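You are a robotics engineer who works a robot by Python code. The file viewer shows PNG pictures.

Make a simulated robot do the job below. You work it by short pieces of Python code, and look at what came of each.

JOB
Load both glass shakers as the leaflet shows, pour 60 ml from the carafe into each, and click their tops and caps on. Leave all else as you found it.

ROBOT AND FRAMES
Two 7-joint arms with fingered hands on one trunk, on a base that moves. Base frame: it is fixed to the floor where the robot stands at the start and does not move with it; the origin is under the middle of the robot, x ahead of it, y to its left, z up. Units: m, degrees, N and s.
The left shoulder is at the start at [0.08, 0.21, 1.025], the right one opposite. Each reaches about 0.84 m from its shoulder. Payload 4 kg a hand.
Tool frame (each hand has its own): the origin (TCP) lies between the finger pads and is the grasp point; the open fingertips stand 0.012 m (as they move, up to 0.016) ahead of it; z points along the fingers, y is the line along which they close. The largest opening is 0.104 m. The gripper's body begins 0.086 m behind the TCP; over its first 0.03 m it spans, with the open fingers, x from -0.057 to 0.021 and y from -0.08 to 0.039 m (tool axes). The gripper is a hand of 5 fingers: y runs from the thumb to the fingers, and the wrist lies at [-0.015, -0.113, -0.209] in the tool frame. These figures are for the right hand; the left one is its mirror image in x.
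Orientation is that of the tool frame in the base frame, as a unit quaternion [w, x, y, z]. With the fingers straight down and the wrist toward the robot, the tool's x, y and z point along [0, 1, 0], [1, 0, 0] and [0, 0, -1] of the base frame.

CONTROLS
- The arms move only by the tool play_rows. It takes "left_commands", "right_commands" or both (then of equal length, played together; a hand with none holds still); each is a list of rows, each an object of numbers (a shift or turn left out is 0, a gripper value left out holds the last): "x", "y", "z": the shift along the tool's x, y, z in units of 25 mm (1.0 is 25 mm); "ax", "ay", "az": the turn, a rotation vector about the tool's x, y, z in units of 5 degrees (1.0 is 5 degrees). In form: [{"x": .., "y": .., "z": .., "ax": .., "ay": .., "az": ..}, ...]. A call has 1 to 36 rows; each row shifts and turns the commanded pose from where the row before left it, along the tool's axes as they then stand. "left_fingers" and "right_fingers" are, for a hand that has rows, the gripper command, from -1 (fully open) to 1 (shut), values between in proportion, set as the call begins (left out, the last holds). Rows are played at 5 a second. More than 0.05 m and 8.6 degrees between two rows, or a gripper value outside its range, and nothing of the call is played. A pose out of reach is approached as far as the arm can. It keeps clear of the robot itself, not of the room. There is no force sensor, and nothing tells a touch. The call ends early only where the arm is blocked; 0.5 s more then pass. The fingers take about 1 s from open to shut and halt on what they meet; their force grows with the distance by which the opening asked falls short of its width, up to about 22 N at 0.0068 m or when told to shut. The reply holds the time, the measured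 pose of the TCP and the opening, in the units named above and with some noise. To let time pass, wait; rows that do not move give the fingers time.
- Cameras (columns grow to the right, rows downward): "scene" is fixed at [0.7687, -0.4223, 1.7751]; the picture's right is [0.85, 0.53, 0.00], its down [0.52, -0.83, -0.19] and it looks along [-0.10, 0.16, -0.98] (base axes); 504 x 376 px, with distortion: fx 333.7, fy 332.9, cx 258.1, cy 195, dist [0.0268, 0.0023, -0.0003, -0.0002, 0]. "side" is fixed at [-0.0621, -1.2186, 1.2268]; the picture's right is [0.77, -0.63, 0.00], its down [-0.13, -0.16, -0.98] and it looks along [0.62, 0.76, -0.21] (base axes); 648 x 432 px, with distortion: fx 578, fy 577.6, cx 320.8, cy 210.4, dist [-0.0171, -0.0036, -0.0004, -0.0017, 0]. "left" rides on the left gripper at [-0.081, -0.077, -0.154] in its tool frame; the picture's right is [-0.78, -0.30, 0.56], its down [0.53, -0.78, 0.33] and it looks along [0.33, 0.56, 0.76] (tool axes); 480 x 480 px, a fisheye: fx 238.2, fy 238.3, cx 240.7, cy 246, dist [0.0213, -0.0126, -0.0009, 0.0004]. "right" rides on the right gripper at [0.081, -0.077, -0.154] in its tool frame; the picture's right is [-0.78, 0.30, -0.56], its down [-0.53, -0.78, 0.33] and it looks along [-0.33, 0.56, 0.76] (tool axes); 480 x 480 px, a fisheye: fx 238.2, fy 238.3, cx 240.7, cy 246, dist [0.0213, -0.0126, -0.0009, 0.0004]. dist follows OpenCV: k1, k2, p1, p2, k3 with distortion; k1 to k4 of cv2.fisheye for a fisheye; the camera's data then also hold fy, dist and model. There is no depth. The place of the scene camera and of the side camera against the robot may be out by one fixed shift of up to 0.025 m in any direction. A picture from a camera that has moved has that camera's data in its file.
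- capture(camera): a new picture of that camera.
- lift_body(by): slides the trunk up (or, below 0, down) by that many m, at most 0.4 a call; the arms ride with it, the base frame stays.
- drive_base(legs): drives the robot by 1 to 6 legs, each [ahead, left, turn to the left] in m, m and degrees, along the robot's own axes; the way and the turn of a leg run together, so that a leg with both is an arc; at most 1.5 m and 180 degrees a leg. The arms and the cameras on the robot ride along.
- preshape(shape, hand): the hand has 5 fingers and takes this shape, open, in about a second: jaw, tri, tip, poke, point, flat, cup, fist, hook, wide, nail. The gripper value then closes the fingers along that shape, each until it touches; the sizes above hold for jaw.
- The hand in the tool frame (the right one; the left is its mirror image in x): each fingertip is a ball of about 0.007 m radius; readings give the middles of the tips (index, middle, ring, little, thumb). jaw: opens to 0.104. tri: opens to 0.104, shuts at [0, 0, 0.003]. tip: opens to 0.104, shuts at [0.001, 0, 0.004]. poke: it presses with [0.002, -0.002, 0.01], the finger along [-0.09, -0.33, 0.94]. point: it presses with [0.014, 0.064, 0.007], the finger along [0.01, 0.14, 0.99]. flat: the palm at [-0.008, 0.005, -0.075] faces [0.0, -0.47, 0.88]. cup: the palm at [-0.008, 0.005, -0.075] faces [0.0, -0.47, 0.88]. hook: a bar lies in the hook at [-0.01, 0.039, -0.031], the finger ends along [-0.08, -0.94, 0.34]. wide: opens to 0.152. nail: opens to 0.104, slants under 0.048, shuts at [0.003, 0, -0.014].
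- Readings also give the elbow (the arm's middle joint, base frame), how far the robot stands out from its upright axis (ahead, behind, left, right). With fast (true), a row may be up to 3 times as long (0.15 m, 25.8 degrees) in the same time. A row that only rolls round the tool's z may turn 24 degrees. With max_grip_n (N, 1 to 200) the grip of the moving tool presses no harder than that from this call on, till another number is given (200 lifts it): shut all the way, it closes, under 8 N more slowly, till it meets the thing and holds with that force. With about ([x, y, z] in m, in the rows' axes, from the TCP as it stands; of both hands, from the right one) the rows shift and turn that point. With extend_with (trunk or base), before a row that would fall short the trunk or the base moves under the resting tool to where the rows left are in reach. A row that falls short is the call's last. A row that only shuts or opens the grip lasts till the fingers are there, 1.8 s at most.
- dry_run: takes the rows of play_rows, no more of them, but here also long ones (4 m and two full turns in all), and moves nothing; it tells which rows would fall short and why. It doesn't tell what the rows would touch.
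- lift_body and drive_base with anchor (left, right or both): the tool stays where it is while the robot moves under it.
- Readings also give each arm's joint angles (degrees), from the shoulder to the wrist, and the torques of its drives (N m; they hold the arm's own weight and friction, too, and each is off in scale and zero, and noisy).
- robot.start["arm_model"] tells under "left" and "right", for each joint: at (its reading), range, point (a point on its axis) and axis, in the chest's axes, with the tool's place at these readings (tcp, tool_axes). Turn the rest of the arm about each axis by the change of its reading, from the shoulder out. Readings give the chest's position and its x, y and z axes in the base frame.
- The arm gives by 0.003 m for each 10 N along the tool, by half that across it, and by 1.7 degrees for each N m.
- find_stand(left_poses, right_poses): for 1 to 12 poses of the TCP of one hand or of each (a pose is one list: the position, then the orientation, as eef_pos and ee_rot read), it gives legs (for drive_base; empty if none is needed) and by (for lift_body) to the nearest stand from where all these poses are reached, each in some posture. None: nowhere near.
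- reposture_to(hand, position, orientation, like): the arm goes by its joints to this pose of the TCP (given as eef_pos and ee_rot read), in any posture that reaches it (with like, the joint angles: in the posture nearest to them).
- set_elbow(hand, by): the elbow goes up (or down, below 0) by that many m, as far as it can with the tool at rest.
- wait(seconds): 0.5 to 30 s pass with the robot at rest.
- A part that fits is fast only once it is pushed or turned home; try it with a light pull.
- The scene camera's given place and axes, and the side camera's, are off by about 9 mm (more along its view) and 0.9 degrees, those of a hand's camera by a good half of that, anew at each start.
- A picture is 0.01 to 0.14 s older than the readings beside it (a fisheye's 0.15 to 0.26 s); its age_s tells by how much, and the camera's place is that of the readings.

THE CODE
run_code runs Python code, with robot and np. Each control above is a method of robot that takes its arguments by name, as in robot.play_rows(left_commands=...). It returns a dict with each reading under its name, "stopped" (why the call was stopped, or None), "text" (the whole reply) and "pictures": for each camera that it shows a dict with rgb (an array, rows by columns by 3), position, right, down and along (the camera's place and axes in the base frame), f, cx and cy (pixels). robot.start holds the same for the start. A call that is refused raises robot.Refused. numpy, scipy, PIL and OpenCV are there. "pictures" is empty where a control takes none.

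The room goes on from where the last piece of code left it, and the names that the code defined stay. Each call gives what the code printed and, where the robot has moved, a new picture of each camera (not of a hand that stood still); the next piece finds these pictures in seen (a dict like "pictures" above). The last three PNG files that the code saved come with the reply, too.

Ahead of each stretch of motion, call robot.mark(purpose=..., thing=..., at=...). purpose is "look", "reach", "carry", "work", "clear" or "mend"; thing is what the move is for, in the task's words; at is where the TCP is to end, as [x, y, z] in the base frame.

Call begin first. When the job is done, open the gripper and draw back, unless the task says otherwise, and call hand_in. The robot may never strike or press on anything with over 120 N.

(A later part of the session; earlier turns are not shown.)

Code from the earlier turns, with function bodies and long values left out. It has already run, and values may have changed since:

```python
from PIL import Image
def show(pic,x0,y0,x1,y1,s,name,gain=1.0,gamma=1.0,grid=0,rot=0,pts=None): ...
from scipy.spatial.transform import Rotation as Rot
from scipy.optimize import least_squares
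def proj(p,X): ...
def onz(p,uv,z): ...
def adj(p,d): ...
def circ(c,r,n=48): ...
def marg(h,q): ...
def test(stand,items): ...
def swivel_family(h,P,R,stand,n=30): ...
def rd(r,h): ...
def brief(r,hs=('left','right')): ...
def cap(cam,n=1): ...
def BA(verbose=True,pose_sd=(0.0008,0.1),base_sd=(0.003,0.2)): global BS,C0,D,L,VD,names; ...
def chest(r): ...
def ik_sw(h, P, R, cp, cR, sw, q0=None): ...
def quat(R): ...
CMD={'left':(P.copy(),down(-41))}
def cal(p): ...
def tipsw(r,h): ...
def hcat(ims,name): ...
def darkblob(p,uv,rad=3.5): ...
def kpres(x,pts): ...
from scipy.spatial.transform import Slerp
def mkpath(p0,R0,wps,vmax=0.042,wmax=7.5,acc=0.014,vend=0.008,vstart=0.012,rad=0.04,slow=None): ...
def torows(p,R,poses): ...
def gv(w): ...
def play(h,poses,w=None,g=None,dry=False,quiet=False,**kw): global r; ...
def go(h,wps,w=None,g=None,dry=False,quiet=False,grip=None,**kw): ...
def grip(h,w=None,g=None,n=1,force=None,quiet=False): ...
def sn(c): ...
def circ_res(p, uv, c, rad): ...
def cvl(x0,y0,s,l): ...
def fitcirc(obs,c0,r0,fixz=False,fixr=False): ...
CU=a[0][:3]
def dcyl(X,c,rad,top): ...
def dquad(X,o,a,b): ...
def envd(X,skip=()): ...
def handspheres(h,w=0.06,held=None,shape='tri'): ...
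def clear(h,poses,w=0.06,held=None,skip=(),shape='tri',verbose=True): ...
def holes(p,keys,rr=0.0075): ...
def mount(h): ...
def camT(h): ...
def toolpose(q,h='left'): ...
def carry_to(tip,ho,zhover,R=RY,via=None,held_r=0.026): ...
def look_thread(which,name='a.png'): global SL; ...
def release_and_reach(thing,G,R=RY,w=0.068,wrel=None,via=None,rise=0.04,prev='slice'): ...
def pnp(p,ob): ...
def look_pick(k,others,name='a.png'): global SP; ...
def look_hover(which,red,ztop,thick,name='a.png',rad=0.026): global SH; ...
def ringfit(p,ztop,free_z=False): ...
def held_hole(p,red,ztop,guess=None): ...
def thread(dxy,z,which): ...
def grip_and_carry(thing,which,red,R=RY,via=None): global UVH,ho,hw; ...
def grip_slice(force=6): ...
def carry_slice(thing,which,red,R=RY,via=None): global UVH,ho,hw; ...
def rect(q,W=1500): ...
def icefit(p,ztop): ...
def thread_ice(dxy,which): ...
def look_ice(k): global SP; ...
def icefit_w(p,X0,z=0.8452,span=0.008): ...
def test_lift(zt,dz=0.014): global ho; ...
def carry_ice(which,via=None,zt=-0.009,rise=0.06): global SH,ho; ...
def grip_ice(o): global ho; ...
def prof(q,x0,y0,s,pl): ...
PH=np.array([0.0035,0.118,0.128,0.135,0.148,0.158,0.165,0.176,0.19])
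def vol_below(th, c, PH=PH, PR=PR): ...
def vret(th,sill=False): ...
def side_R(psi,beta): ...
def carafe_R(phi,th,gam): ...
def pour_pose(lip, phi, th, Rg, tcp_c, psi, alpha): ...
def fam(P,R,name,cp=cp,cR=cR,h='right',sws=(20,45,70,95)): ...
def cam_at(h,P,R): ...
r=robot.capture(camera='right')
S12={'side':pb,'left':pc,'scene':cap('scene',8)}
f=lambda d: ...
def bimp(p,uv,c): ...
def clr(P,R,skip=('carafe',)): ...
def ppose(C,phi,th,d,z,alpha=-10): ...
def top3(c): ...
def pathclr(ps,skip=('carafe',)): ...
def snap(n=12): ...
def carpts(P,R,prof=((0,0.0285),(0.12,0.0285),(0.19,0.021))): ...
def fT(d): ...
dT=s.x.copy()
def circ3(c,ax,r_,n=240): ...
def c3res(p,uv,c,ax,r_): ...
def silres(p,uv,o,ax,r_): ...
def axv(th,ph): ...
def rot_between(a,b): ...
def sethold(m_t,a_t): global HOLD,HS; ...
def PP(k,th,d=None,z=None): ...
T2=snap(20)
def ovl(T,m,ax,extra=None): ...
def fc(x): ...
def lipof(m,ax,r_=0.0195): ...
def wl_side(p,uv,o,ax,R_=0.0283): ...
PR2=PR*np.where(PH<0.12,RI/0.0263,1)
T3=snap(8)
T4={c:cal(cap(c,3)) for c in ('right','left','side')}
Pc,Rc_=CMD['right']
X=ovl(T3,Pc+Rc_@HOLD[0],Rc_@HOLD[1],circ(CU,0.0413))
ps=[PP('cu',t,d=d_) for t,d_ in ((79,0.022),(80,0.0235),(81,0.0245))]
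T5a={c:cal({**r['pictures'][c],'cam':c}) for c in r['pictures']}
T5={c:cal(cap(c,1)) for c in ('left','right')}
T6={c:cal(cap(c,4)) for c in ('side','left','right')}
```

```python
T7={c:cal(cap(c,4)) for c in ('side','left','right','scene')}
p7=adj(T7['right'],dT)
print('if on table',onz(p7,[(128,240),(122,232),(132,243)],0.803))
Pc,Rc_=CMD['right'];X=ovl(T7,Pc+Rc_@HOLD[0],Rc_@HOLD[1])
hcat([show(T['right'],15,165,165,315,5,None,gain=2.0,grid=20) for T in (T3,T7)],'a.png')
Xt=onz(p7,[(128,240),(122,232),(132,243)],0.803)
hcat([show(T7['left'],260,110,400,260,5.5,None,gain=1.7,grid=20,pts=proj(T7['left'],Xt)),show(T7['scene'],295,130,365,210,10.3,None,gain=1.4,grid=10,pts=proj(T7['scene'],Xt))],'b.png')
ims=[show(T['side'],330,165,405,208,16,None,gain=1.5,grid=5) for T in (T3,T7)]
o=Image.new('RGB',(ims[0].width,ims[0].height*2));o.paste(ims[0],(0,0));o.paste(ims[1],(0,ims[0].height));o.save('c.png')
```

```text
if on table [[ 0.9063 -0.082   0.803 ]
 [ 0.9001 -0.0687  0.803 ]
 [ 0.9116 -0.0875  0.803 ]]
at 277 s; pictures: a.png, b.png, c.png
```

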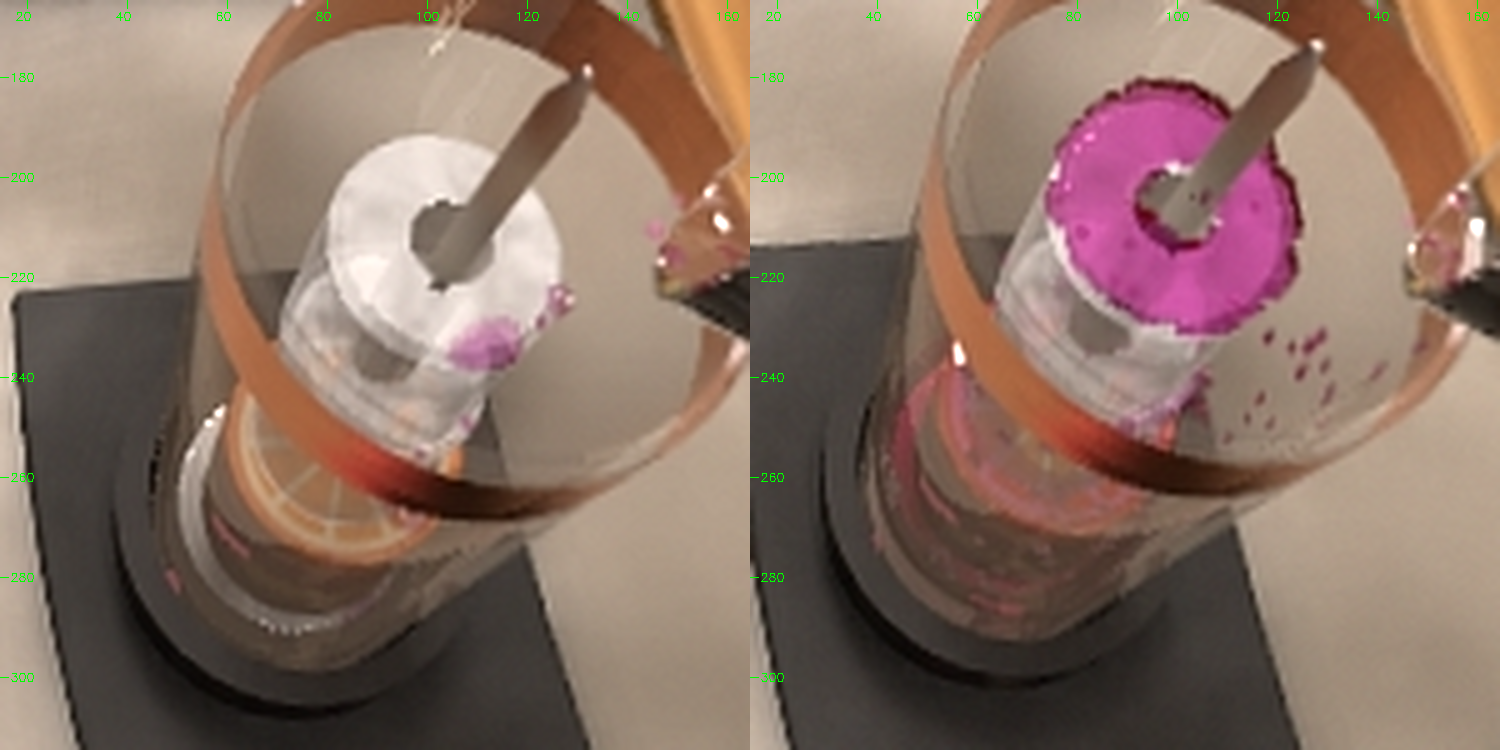

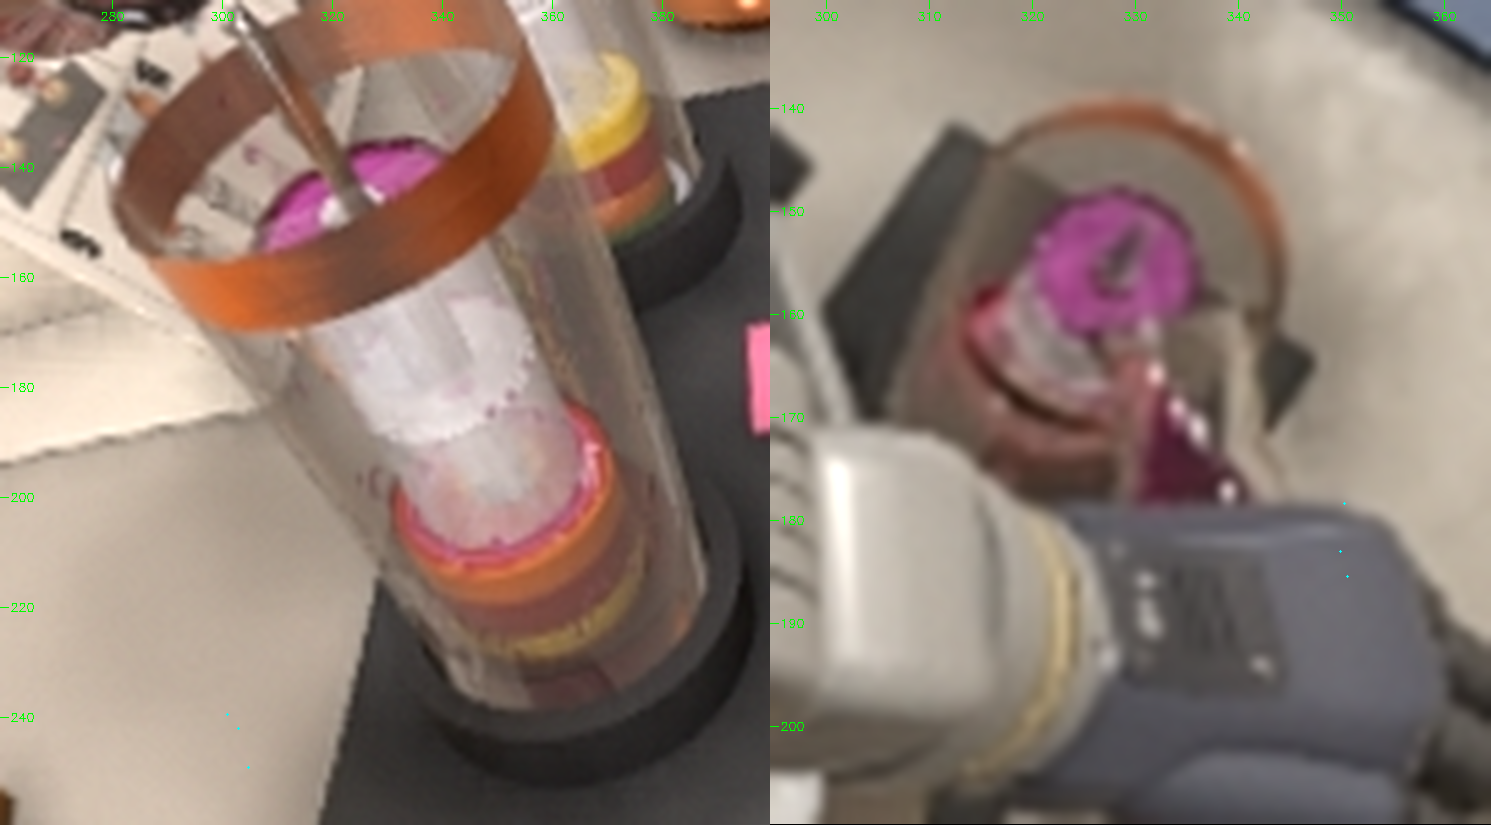

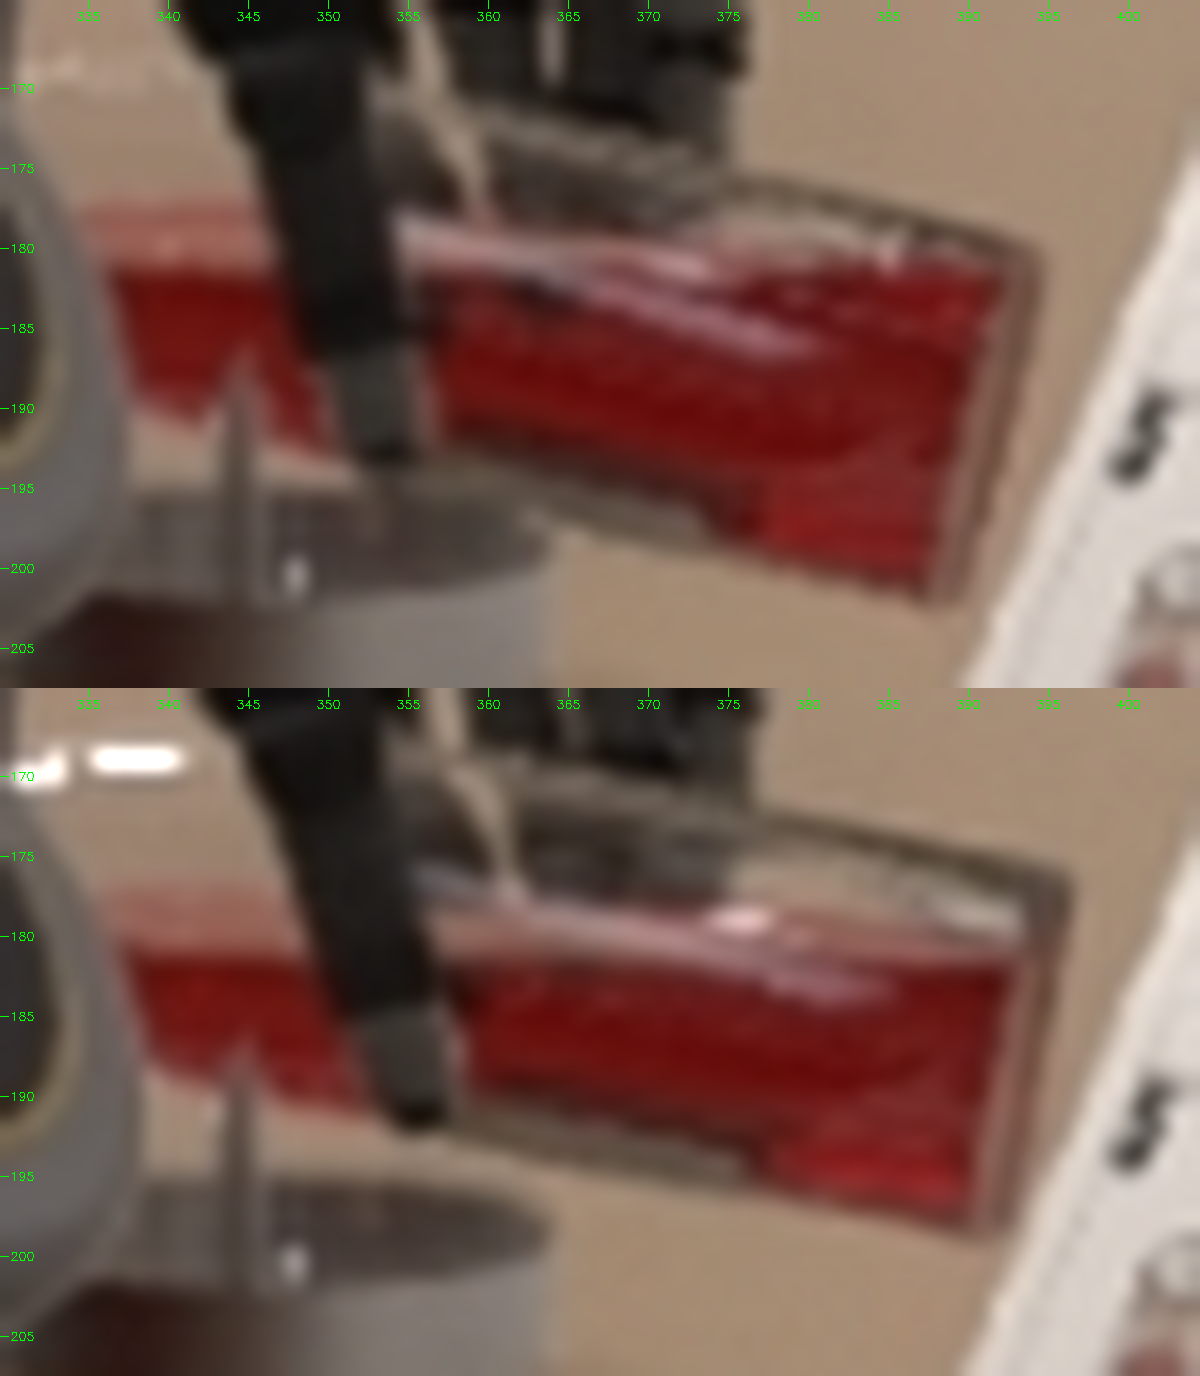

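```python
from scipy.ndimage import map_coordinates
def lin(im): return (np.clip(im,0,255)/255.)**2.2
def edge_y(im,x,y0,y1,ch=1,frac=0.5,xs=1):
    col=im[y0:y1+1,x-xs:x+xs+1,ch].mean(1);a,b=col[0],col[-1];t=(col-a)/(b-a)
    return y1+0.5-np.clip(t,-0.1,1.1).sum()
for nm,T in (('T3',T3),('T7',T7)):
    im=T['side']['f32']
    print(nm)
    for x in (340,343,378,383,388):
        print(x,np.round(im[172:205,x,1]).astype(int))
```

```text
T3
340 [89 89 87 87 85 77 63 67 72 50 18 10 12 14 15 14 16 30 46 71 87 90 85 68 51 50 50 51 53 52 34 20 19]
343 [89 89 89 86 84 74 62 66 65 50 22 10 11 13 15 18 22 33 54 74 75 75 73 61 51 50 49 47 49 50 43 31 30]
378 [92 92 93 87 64 64 79 89 74 58 26 17 19 45 57 34 19 14 12 11  8 12 22 23 23 20 25 34 58 87 93 93 93]
383 [92 92 93 92 90 67 64 83 81 45 20 16 26 16 15 16 16 17 17 15 13 24 28 24 26 22 20 25 33 59 88 94 94]
388 [93 93 93 93 94 93 72 44 56 38 22 14 18 21 17 11 13 14 16 17 17 18 30 35 37 39 36 44 50 57 66 84 93]
T7
340 [90 88 87 87 85 75 68 64 64 41 16 12 15 16 18 28 43 72 89 92 92 91 86 70 52 50 51 52 53 52 35 20 19]
343 [91 88 86 86 84 75 68 66 61 42 17 13 14 15 16 23 32 47 74 91 82 75 73 61 52 50 50 48 50 51 43 31 30]
378 [76 57 63 75 93 90 86 86 73 68 66 60 28 18 16 14  8 10 16 21 18 22 25 28 50 83 94 94 93 94 94 94 94]
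383 [93 73 48 72 85 86 87 74 66 59 41 51 40 21 16 13 12 10 18 25 28 20 19 28 33 48 87 95 94 94 94 94 94]
388 [94 94 75 49 64 82 88 76 60 62 33 14 12 14 18 18 20 25 28 28 24 24 20 24 32 34 49 84 95 94 94 94 94]
at 277 s; pictures: none, as the robot has not moved
```

```python
def side_vol(p,P,R,wl,bot,top,dth=0):
    m=P+R@HOLD[0];ax=R@HOLD[1];th=np.degrees(np.arccos(ax[2]));o=m-0.19*ax
    def f(x): return np.r_[silres(p,bot,o+[0,0,x[0]],ax,x[1]),silres(p,top,o+[0,0,x[0]],ax,x[1])]
    s=least_squares(f,[0,0.0283],x_scale=0.001);o=o+[0,0,s.x[0]]
    W=wl_side(p,wl,o,ax,0.0265);v=vol_below(th,W[:,2].mean()-o[2],PH,PR2)
    print('th %.1f dz %.4f R %.4f'%(th,*s.x),np.round(s.fun,2),'level',W[:,2].round(4),'lip z',round(lipof(o+0.19*ax,ax,0.0186)[2],4),'V %.1f'%v);return v
P78,R78=PP('cu',78);P81,R81=CMD['right']
v3=side_vol(T3['side'],P78,R78,[(340,181.15),(343,181.2)],[(378,200.0),(383,201.0)],[(378,175.5),(383,176.7),(388,177.9)])
v7=side_vol(T7['side'],P81,R81,[(340,180.95),(343,181.0)],[(378,196.25),(383,197.3),(388,198.2)],[(378,172.1),(383,173.05),(388,173.95)])
print(v3-v7)
for T in (T3,T7):
    Pt,Rt=toolpose(T['right'],'right');print(np.degrees(np.arccos((Rt@HOLD[1])[2])))
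print([(t,round(vret(t),1),round(vret(t,True),1)) for t in (77,78,79,80,81,82,83,84,85,86,87,88)])
hcat([show(T['right'],135,165,225,250,8,None,gain=1.6,grid=10) for T in (T3,T7)],'a.png')
```

```text
th 78.0 dz 0.0012 R 0.0281 [ 0.1  -0.1   0.01 -0.   -0.01] level [0.9933 0.9934] lip z 0.9898 V 218.9
th 81.0 dz 0.0010 R 0.0282 [-0.05  0.05  0.01  0.02 -0.02 -0.  ] level [0.9938 0.9939] lip z 0.9894 V 183.7
35.1542647651446
78.08709217276981
81.01440502143744
[(77, np.float64(207.1), np.float64(211.7)), (78, np.float64(193.5), np.float64(200.1)), (79, np.float64(179.2), np.float64(187.9)), (80, np.float64(164.4), np.float64(175.2)), (81, np.float64(149.4), np.float64(162.2)), (82, np.float64(134.3), np.float64(149.0)), (83, np.float64(119.3), np.float64(135.7)), (84, np.float64(104.4), np.float64(122.5)), (85, np.float64(89.8), np.float64(109.3)), (86, np.float64(75.6), np.float64(96.4)), (87, np.float64(61.9), np.float64(83.7)), (88, np.float64(48.9), np.float64(71.4))]
at 277 s; pictures: a.png
```

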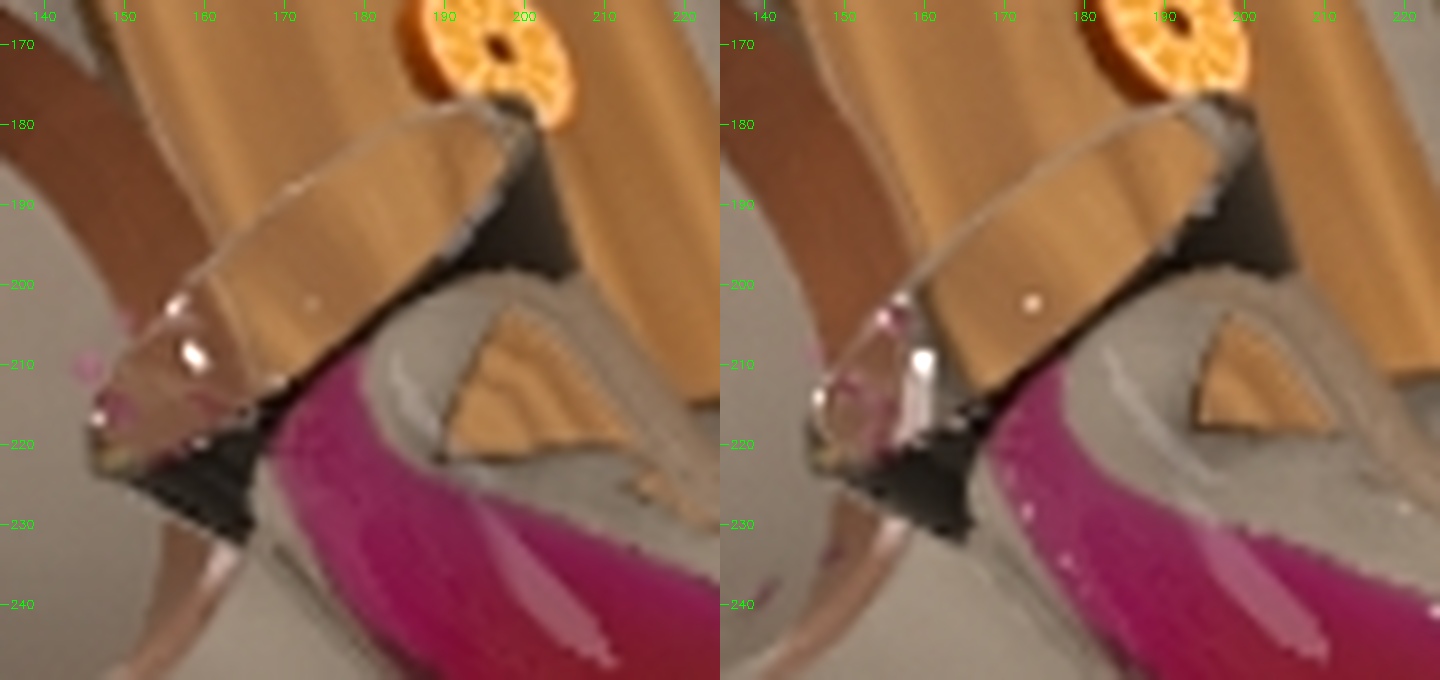

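```python
ps=[PP('cu',t,d=0.0245) for t in (81.9,82.8)]
play('right',ps)
r=robot.wait(seconds=5);print(r['clock'])
T8={c:cal(cap(c,4)) for c in ('left','right','side')}
im=T8['side']['f32']
for x in (341,344,378,383,388): print(x,np.round(im[166:201,x,1]).astype(int))
hcat([show(T8['right'],10,150,200,330,4.3,None,gain=1.8,grid=20),show(T8['left'],260,70,400,260,4.1,None,gain=1.6,grid=20)],'a.png')
show(T8['side'],280,160,405,265,9,'c.png',gain=1.5,grid=10)
```

```text
t 278.1 2 rows; stopped None pos [ 0.8866 -0.1976  0.9896] err mm [0.2 2.1 0.3] deg [0.1 0.2 0.1] w 0.0436 elbow [0.5398, -0.4409, 1.0461] q [40.7, 39.3, -77.2, 108.8, 32.1, -64.1, -8.2] chest [0.4272, -0.0546, 1.2788]
283.4
341 [114 160 128  93  92  91  89  88  88  87  84  70  68  63  53  26  15  14  16  15  24  41  65  90  93  92  91  92  88  71  57  56  55  56  56]
344 [30 44 56 72 89 92 89 88 86 86 84 71 66 65 54 28 14 15 15 14 23 38 52 59 60 60 56 54 52 47 45 45 45 44 45]
378 [ 94  94  96  94  73  54  66  85  95  91  98 126  96  80  85  61  30  18  18  13   8  12  22  23  20  19  21  36  54  89  94  93  93  94  94]
383 [93 93 93 93 90 64 56 86 88 91 90 88 79 64 66 70 41 20 12 13 11 15 27 23 25 19 22 34 37 62 92 94 94 93 94]
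388 [ 94  94  93  93  94  86  57  50  73 107 102  85  80  62  62  45  21  16  20  18  22  26  28  28  22  18  21  29  29  40  72  92  94  94  93]
at 286 s; pictures: scene, right, side, a.png, c.png
```

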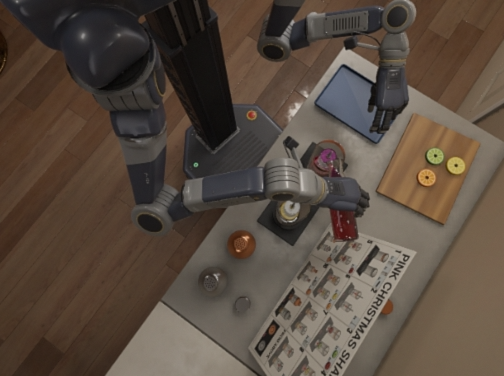

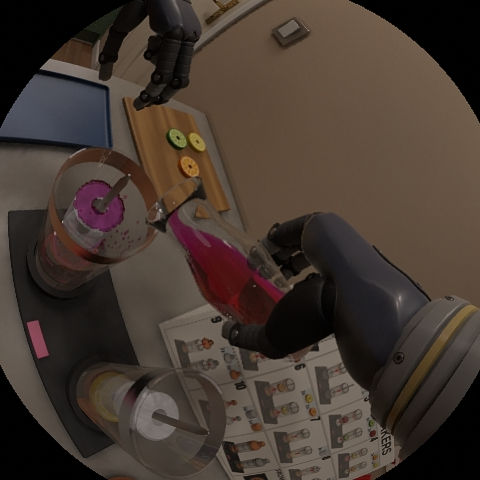

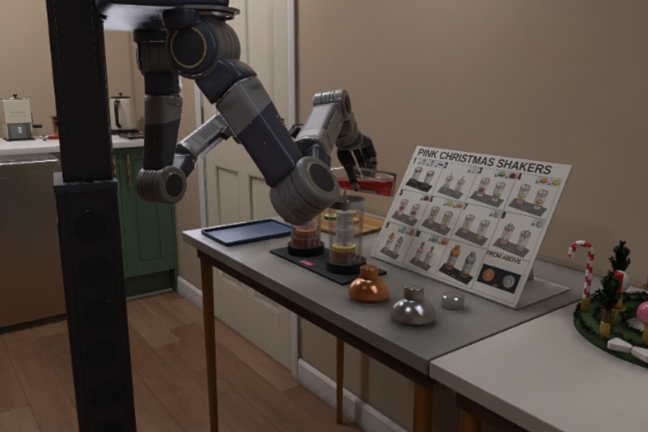

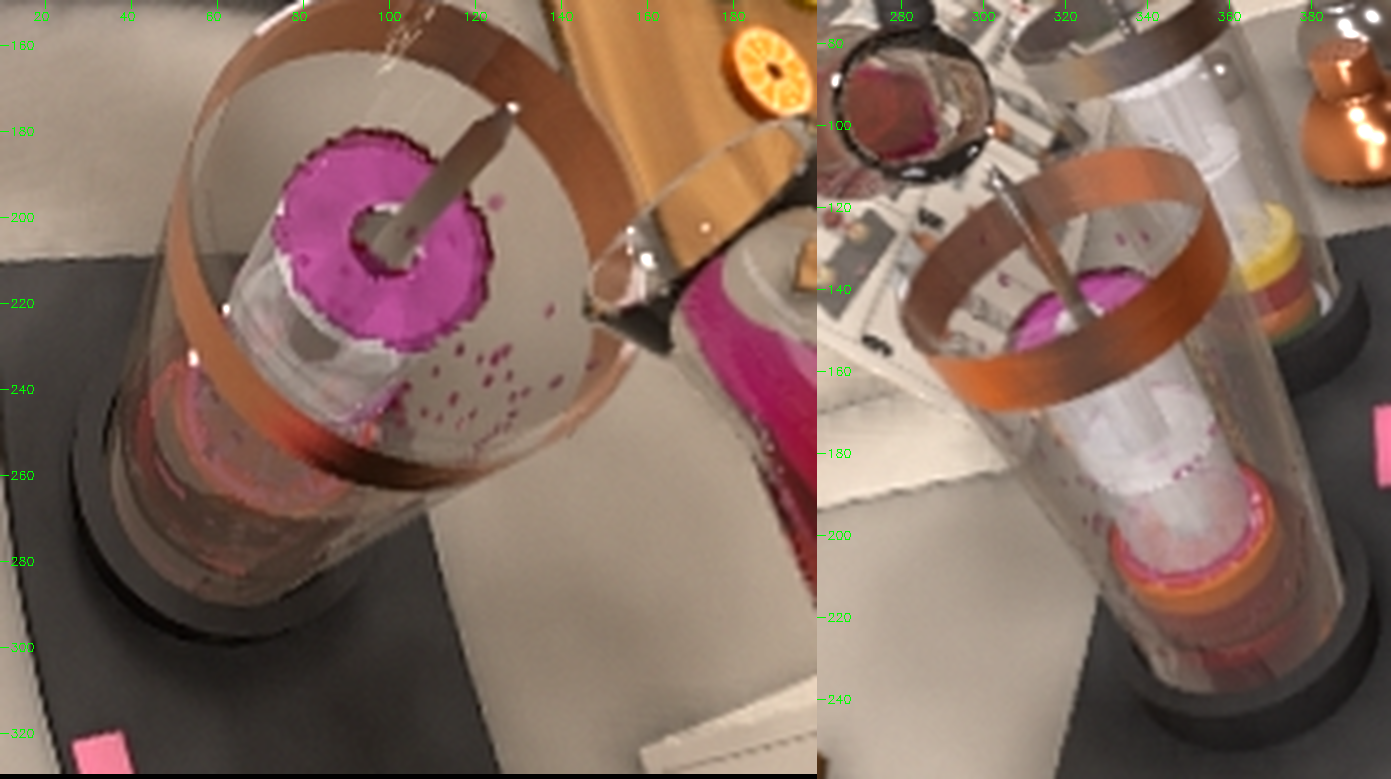

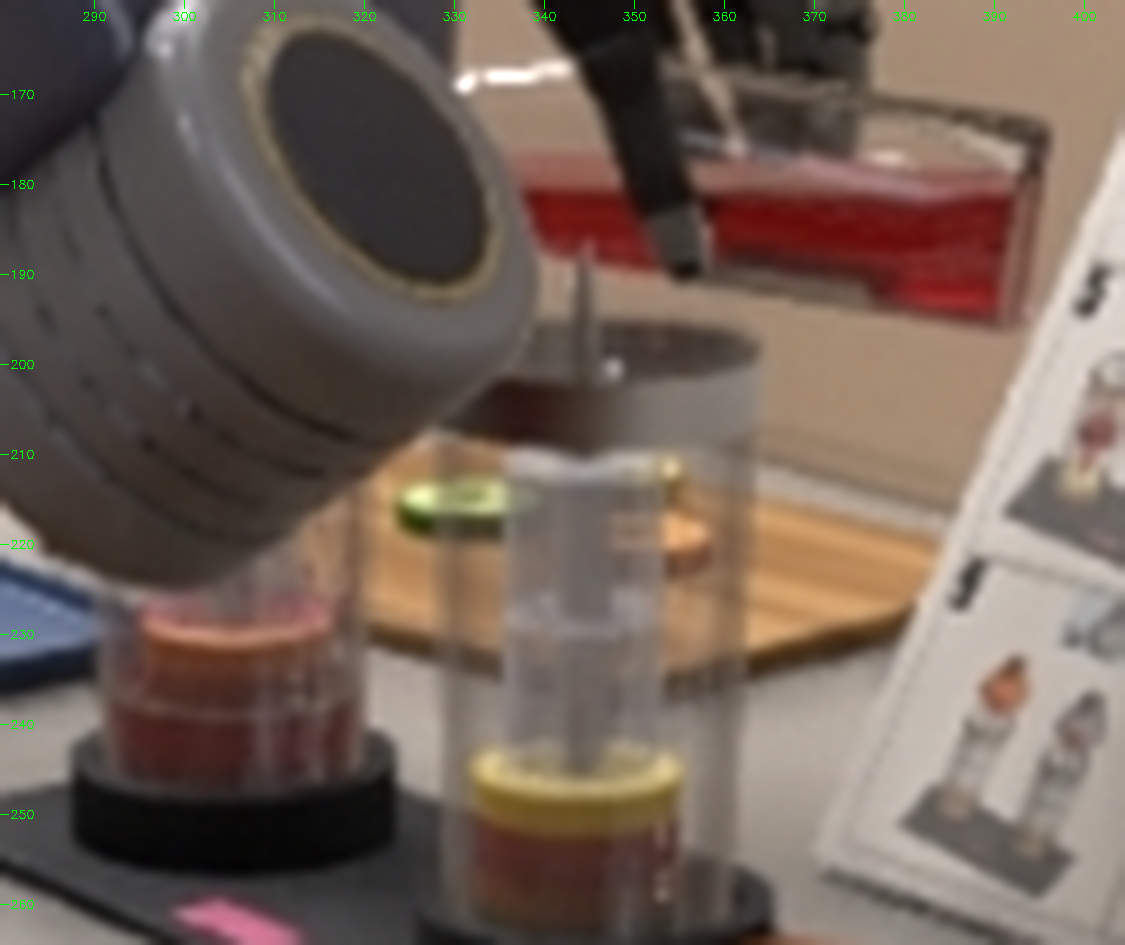

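```python
P8,R8=CMD['right']
v8=side_vol(T8['side'],P8,R8,[(341,180.45),(344,180.5)],[(378,194.1),(383,194.9),(388,195.6)],[(378,170.1),(383,170.85),(388,171.6)])
print(v3-v8+1)
T9={c:cal(cap(c,6)) for c in ('side','left')}
im=T9['side']['f32']
for x in (341,344,378,383,388): print(x,np.round(im[166:201,x,1]).astype(int))
print(np.arange(228,250))
for x in (293,298,302,305): print(x,np.round(im[228:250,x-1:x+2,1].mean(1)).astype(int))
hcat([show(p,284,222,328,258,16,None,gain=2.2,grid=5) for p in (cal(S12['side']),T9['side'])],'a.png')
hcat([show(p,320,175,400,255,9,None,gain=2.2,grid=10) for p in (T2['left'],T9['left'])],'b.png')
```

```text
th 82.8 dz 0.0012 R 0.0281 [ 0.02  0.03 -0.05 -0.   -0.    0.  ] level [0.995  0.9951] lip z 0.9896 V 164.5
55.403456638860604
341 [114 160 129  94  93  91  89  87  87  87  84  71  68  64  53  26  15  15  16  14  24  41  64  90  93  92  91  92  88  71  56  55  56  55  57]
344 [31 44 57 72 88 91 89 87 86 85 83 71 66 64 54 28 14 15 16 13 23 38 52 59 60 60 56 54 51 47 45 45 44 43 44]
378 [ 94  94  95  94  74  53  66  86  95  92  97 125  95  80  84  61  30  18  18  13   8  12  21  24  20  19  21  36  54  89  94  93  93  93  93]
383 [92 93 93 93 90 64 56 86 88 90 90 88 79 64 66 70 41 20 13 12 11 16 27 23 24 19 22 34 36 63 92 95 94 94 94]
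388 [ 93  93  93  94  94  86  57  49  73 108 102  84  79  61  62  44  21  16  20  18  22  26  28  28  22  18  20  28  29  40  71  93  94  94  93]
[228 229 230 231 232 233 234 235 236 237 238 239 240 241 242 243 244 245 246 247 248 249]
293 [48 52 53 47 46 45 45 48 52 51 44 37 37 38 38 38 38 40 43 35 14  8]
298 [71 83 81 46 36 38 36 31 31 33 43 35 22 21 21 22 21 21 24 32 25 10]
302 [63 70 95 68 38 35 36 31 28 28 33 38 28 24 24 24 24 23 24 27 24 11]
305 [57 62 83 77 41 35 34 31 28 27 30 38 28 22 22 22 22 21 22 25 23 11]
at 286 s; pictures: a.png, b.png
```

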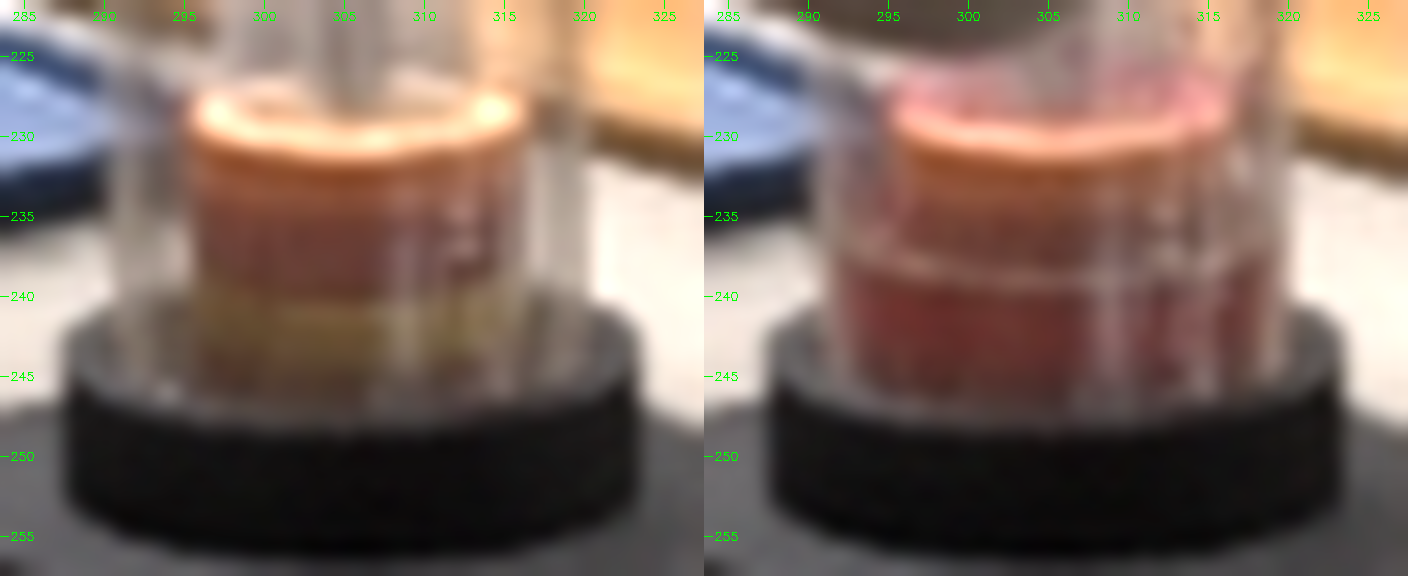

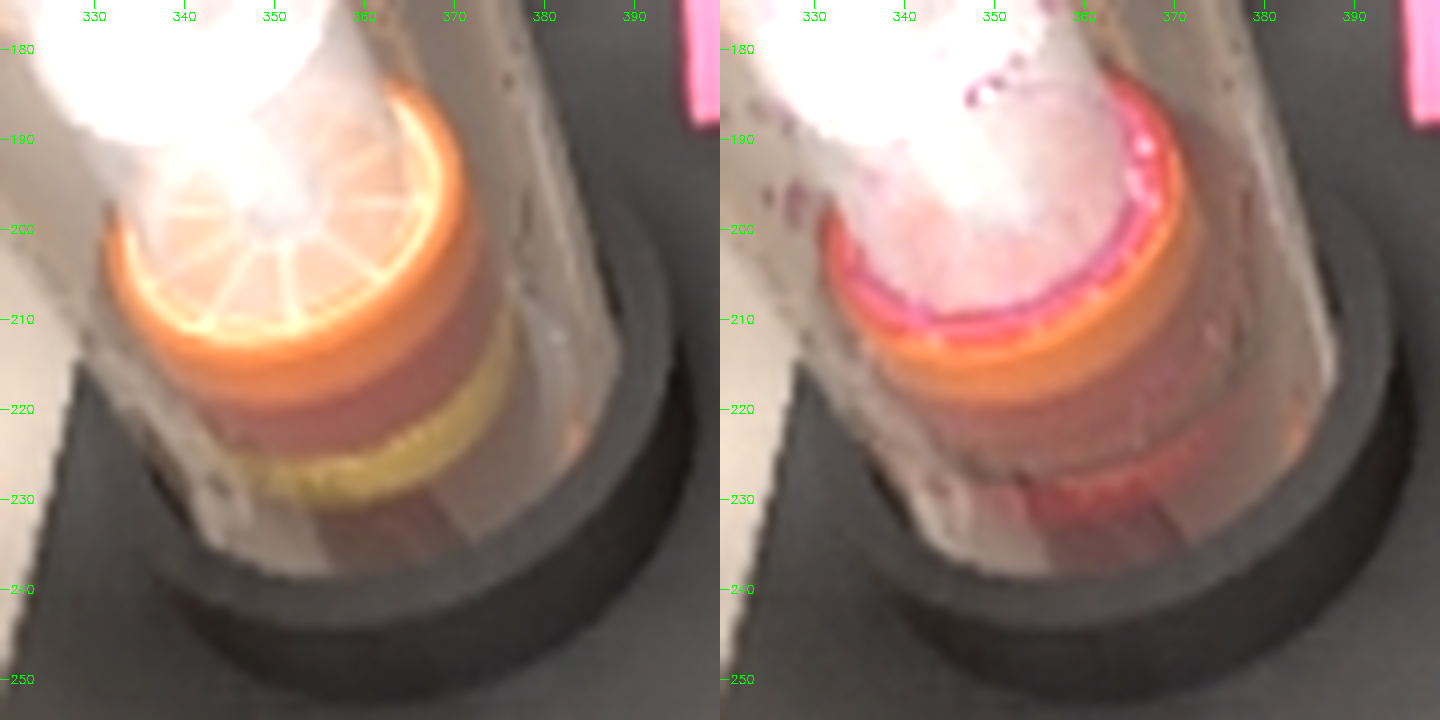

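```python
def wall_z(p,uv,C,R_=0.0345):
    return wl_side(p,uv,np.array([C[0],C[1],0.8]),np.array([0,0,1.]),R_)[:,2]
print(wall_z(T9['side'],[(305,239.0),(302,238.75),(298,238.2)],CU))
play('right',[PP('cu',83.3,d=0.0245)])
r=robot.wait(seconds=4);print(r['clock'])
T10={c:cal(cap(c,5)) for c in ('left','right','side')}
im=T10['side']['f32']
for x in (341,344,378,383,388): print(x,np.round(im[166:201,x,1]).astype(int))
print(np.arange(228,250))
for x in (293,298,302,305): print(x,np.round(im[228:250,x-1:x+2,1].mean(1)).astype(int))
hcat([show(T10['right'],10,150,200,330,4.3,None,gain=1.8,grid=20),show(T10['side'],284,222,328,258,16,None,gain=2.2,grid=5)],'a.png')
```

```text
[0.85   0.8505 0.8508]
t 286.3 1 rows; stopped None pos [ 0.8862 -0.1987  0.9906] err mm [-0.2  1.   0.4] deg [0.3 0.4 0.1] w 0.0436 elbow [0.5427, -0.442, 1.0433] q [40.6, 39.4, -77.2, 109.0, 31.7, -64.3, -8.0] chest [0.4272, -0.0546, 1.2788]
290.6
341 [113 158 128  93  91  90  89  88  88  87  83  69  65  62  55  29  15  15  17  20  31  43  74  91  92  91  91  92  88  72  57  56  57  56  58]
344 [28 44 56 72 89 91 89 87 87 87 83 70 65 63 55 30 16 16 15 17 27 33 45 54 57 57 53 51 51 47 44 44 42 41 43]
378 [ 94  94  96  93  61  57  72  90  94  91  94 105  82  90  87  57  24  12  12  12   9  15  23  21  18  16  24  44  77  95  94  94  94  93  94]
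383 [93 93 93 94 86 56 67 95 92 90 90 88 77 69 85 73 36 18 17 13 12 23 28 24 25 20 27 28 44 79 94 95 93 93 93]
388 [ 93  93  93  94  93  79  56  54  96 108  94  82  81  63  66  56  28  17  18  19  22  25  29  28  20  19  22  31  31  51  83  95  94  93  93]
[228 229 230 231 232 233 234 235 236 237 238 239 240 241 242 243 244 245 246 247 248 249]
293 [48 52 52 46 46 45 48 51 50 38 36 36 37 38 37 37 38 39 42 35 15  8]
298 [72 88 83 48 37 38 36 31 37 48 31 22 21 22 21 22 22 21 24 32 25 10]
302 [63 70 95 69 39 35 36 30 28 36 38 25 23 24 24 24 24 23 24 27 24 11]
305 [58 62 83 78 42 35 35 30 28 33 35 23 21 22 22 22 22 21 22 25 23 11]
at 294 s; pictures: scene, side, a.png
```

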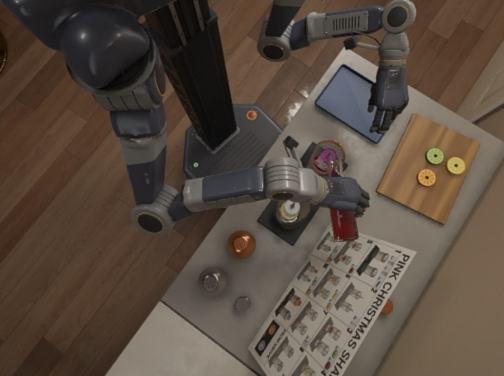

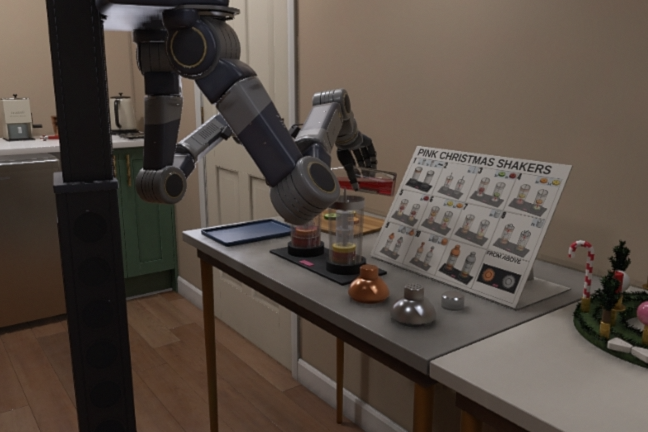

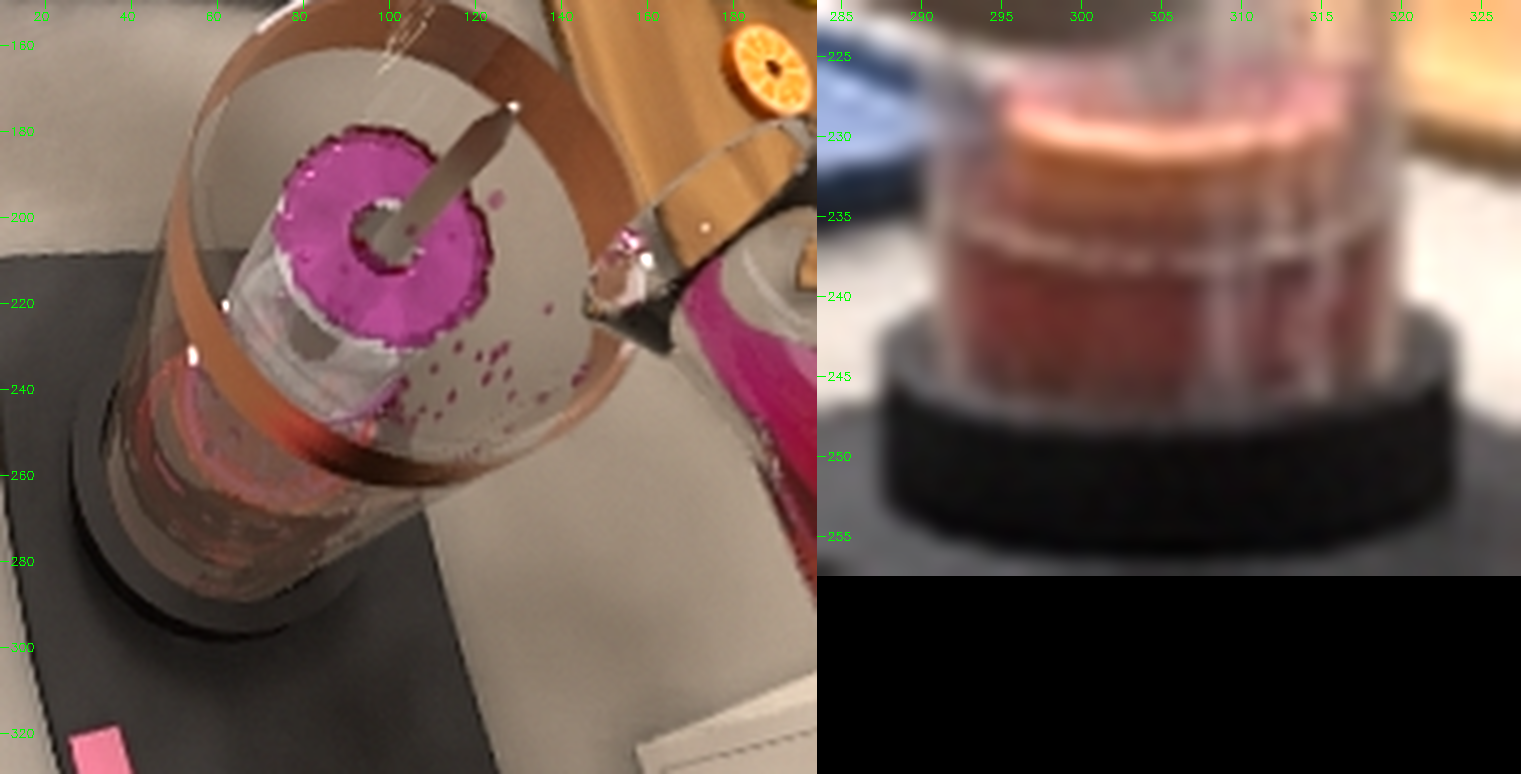

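```python
v10=side_vol(T10['side'],*CMD['right'],[(341,180.55),(344,180.6)],[(378,193.4),(383,194.3),(388,195.05)],[(378,169.8),(383,170.5),(388,171.3)])
print(v3-v10+1,wall_z(T10['side'],[(305,237.6),(302,237.55),(298,236.9)],CU))
A=PP('cu',48);B=PP('si',35)
M=((A[0]+B[0])/2+np.array([0.018,0.0,0.02]),Slerp([0,1],Rot.from_matrix([A[1],B[1]]))(0.6).as_matrix())
wps=[PP('cu',74,d=0.0235),PP('cu',62),A,M,B]
ps=mkpath(*CMD['right'],wps,vmax=0.03,wmax=6,acc=0.01,vstart=0.012,vend=0.007,rad=0.04)
pathclr(ps);ok=play('right',ps,dry=True)
for p_,R_ in ps: print(np.round(p_,3),round(np.degrees(np.arccos((R_@HOLD[1])[2])),1),top3(clr(p_,R_))[:2])
```

```text
th 83.3 dz 0.0009 R 0.0278 [-0.11  0.05  0.06  0.02  0.03 -0.06] level [0.9948 0.9949] lip z 0.9893 V 157.4
62.50675656698036 [0.8535 0.8535 0.8541]
clear [('si', (0.009, 7)), ('cu', (0.017, 0)), ('curod', (0.021, 2)), ('leaflet', (0.028, 3)), ('sirod', (0.038, 7))]
14 rows: every row is in reach
[ 0.886 -0.199  0.985] 79.9 [('cu', 0.017), ('curod', 0.022)]
[ 0.885 -0.198  0.977] 74.6 [('cu', 0.018), ('si', 0.022)]
[ 0.883 -0.196  0.973] 68.6 [('cu', 0.02), ('si', 0.02)]
[ 0.882 -0.194  0.971] 62.6 [('si', 0.019), ('cu', 0.023)]
[ 0.88  -0.192  0.972] 56.6 [('si', 0.019), ('cu', 0.027)]
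[ 0.878 -0.193  0.974] 50.6 [('si', 0.019), ('leaflet', 0.03)]
[ 0.877 -0.208  0.98 ] 46.5 [('si', 0.015), ('leaflet', 0.034)]
[ 0.877 -0.234  0.988] 43.9 [('si', 0.009), ('sirod', 0.038)]
[ 0.875 -0.262  0.994] 41.2 [('si', 0.012), ('sirod', 0.043)]
[ 0.868 -0.29   0.995] 39.2 [('si', 0.017), ('sirod', 0.042)]
[ 0.858 -0.315  0.992] 37.6 [('si', 0.023), ('sirod', 0.044)]
[ 0.85  -0.335  0.989] 36.4 [('si', 0.027), ('sirod', 0.049)]
[ 0.844 -0.35   0.986] 35.6 [('si', 0.034), ('sirod', 0.057)]
[ 0.84  -0.359  0.984] 35.0 [('si', 0.038), ('sirod', 0.063)]
at 294 s; pictures: scene, side
```

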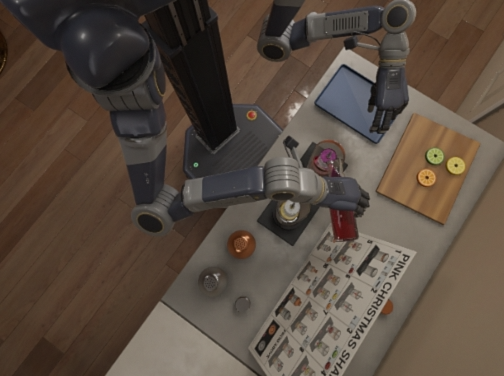

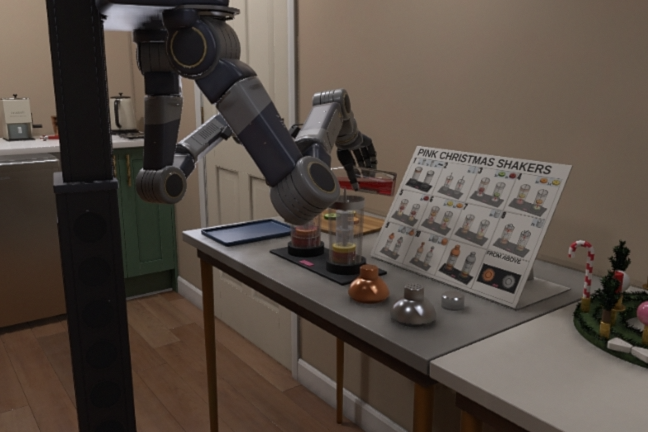

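```python
A=PP('cu',50);A=(A[0]+[0.004,0,0.028],A[1]);B=PP('si',35)
M=((A[0]+B[0])/2+np.array([0.028,0.0,0.022]),Slerp([0,1],Rot.from_matrix([A[1],B[1]]))(0.65).as_matrix())
c62=PP('cu',63);c62=(c62[0]+[0,0,0.008],c62[1])
wps=[PP('cu',74,d=0.0235),c62,A,M,B]
ps=mkpath(*CMD['right'],wps,vmax=0.03,wmax=6,acc=0.01,vstart=0.012,vend=0.007,rad=0.04)
pathclr(ps);assert min(min(clr(*p_).values()) for p_ in ps)>0.015 and play('right',ps,dry=True)
robot.mark(purpose='carry',thing='carafe to the silver shaker',at=B[0].tolist())
play('right',ps);brief(r,('right',))
_=cap('side',4)
T11=snap(8)
Pc,Rc_=CMD['right'];X=ovl(T11,Pc+Rc_@HOLD[0],Rc_@HOLD[1])
u,v=proj(T11['side'],Pc)[0];print(u,v)
show(T11['side'],u-40,v-55,u+50,v+50,10,'a.png',gain=1.5,grid=5,pts=proj(T11['side'],X))
show(T11['right'],130,160,330,370,5,'b.png',gain=1.7,grid=10,pts=proj(adj(T11['right'],dT),X))
show(T11['left'],240,0,420,260,4,'c.png',gain=1.5,grid=20,pts=proj(T11['left'],X))
```

```text
clear [('cu', (0.017, 0)), ('curod', (0.021, 2)), ('si', (0.022, 2)), ('leaflet', (0.03, 2)), ('sirod', (0.049, 2))]
14 rows: every row is in reach
t 297.3 14 rows; stopped None pos [ 0.8405 -0.3578  0.9854] err mm [0.8 0.9 1. ] deg [-0.2 -0.1  0.1] w 0.0435 elbow [0.4704, -0.4558, 1.0378] q [62.4, 38.6, -58.1, 86.1, 82.3, -80.8, -21.9] chest [0.4256, -0.0555, 1.2801]
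t 297.3 stopped None base [0.4276, -0.0524, -14.3] chest [0.4256, -0.0555, 1.2801]
right [0.8405, -0.3578, 0.9854] [-0.188, 0.54, 0.791, 0.219] w 0.0435 jaw 
  q [62.4, 38.6, -58.1, 86.1, 82.3, -80.8, -21.9] elbow [0.4704, -0.4558, 1.0378] 
  tq [0.63, 8.51, 3.05, 7.23, 1.51, 1.02, 0.06] 
  tips [[0.0063, 0.0296, 0.0044], [-0.0114, 0.033, 0.0037], [-0.0275, 0.0326, 0.0008], [-0.0425, 0.026, -0.012], [0.002, -0.0319, 0.0034]]
391.81131852662355 195.88539291564064
at 299 s; pictures: scene, right, side, a.png, b.png, c.png
```

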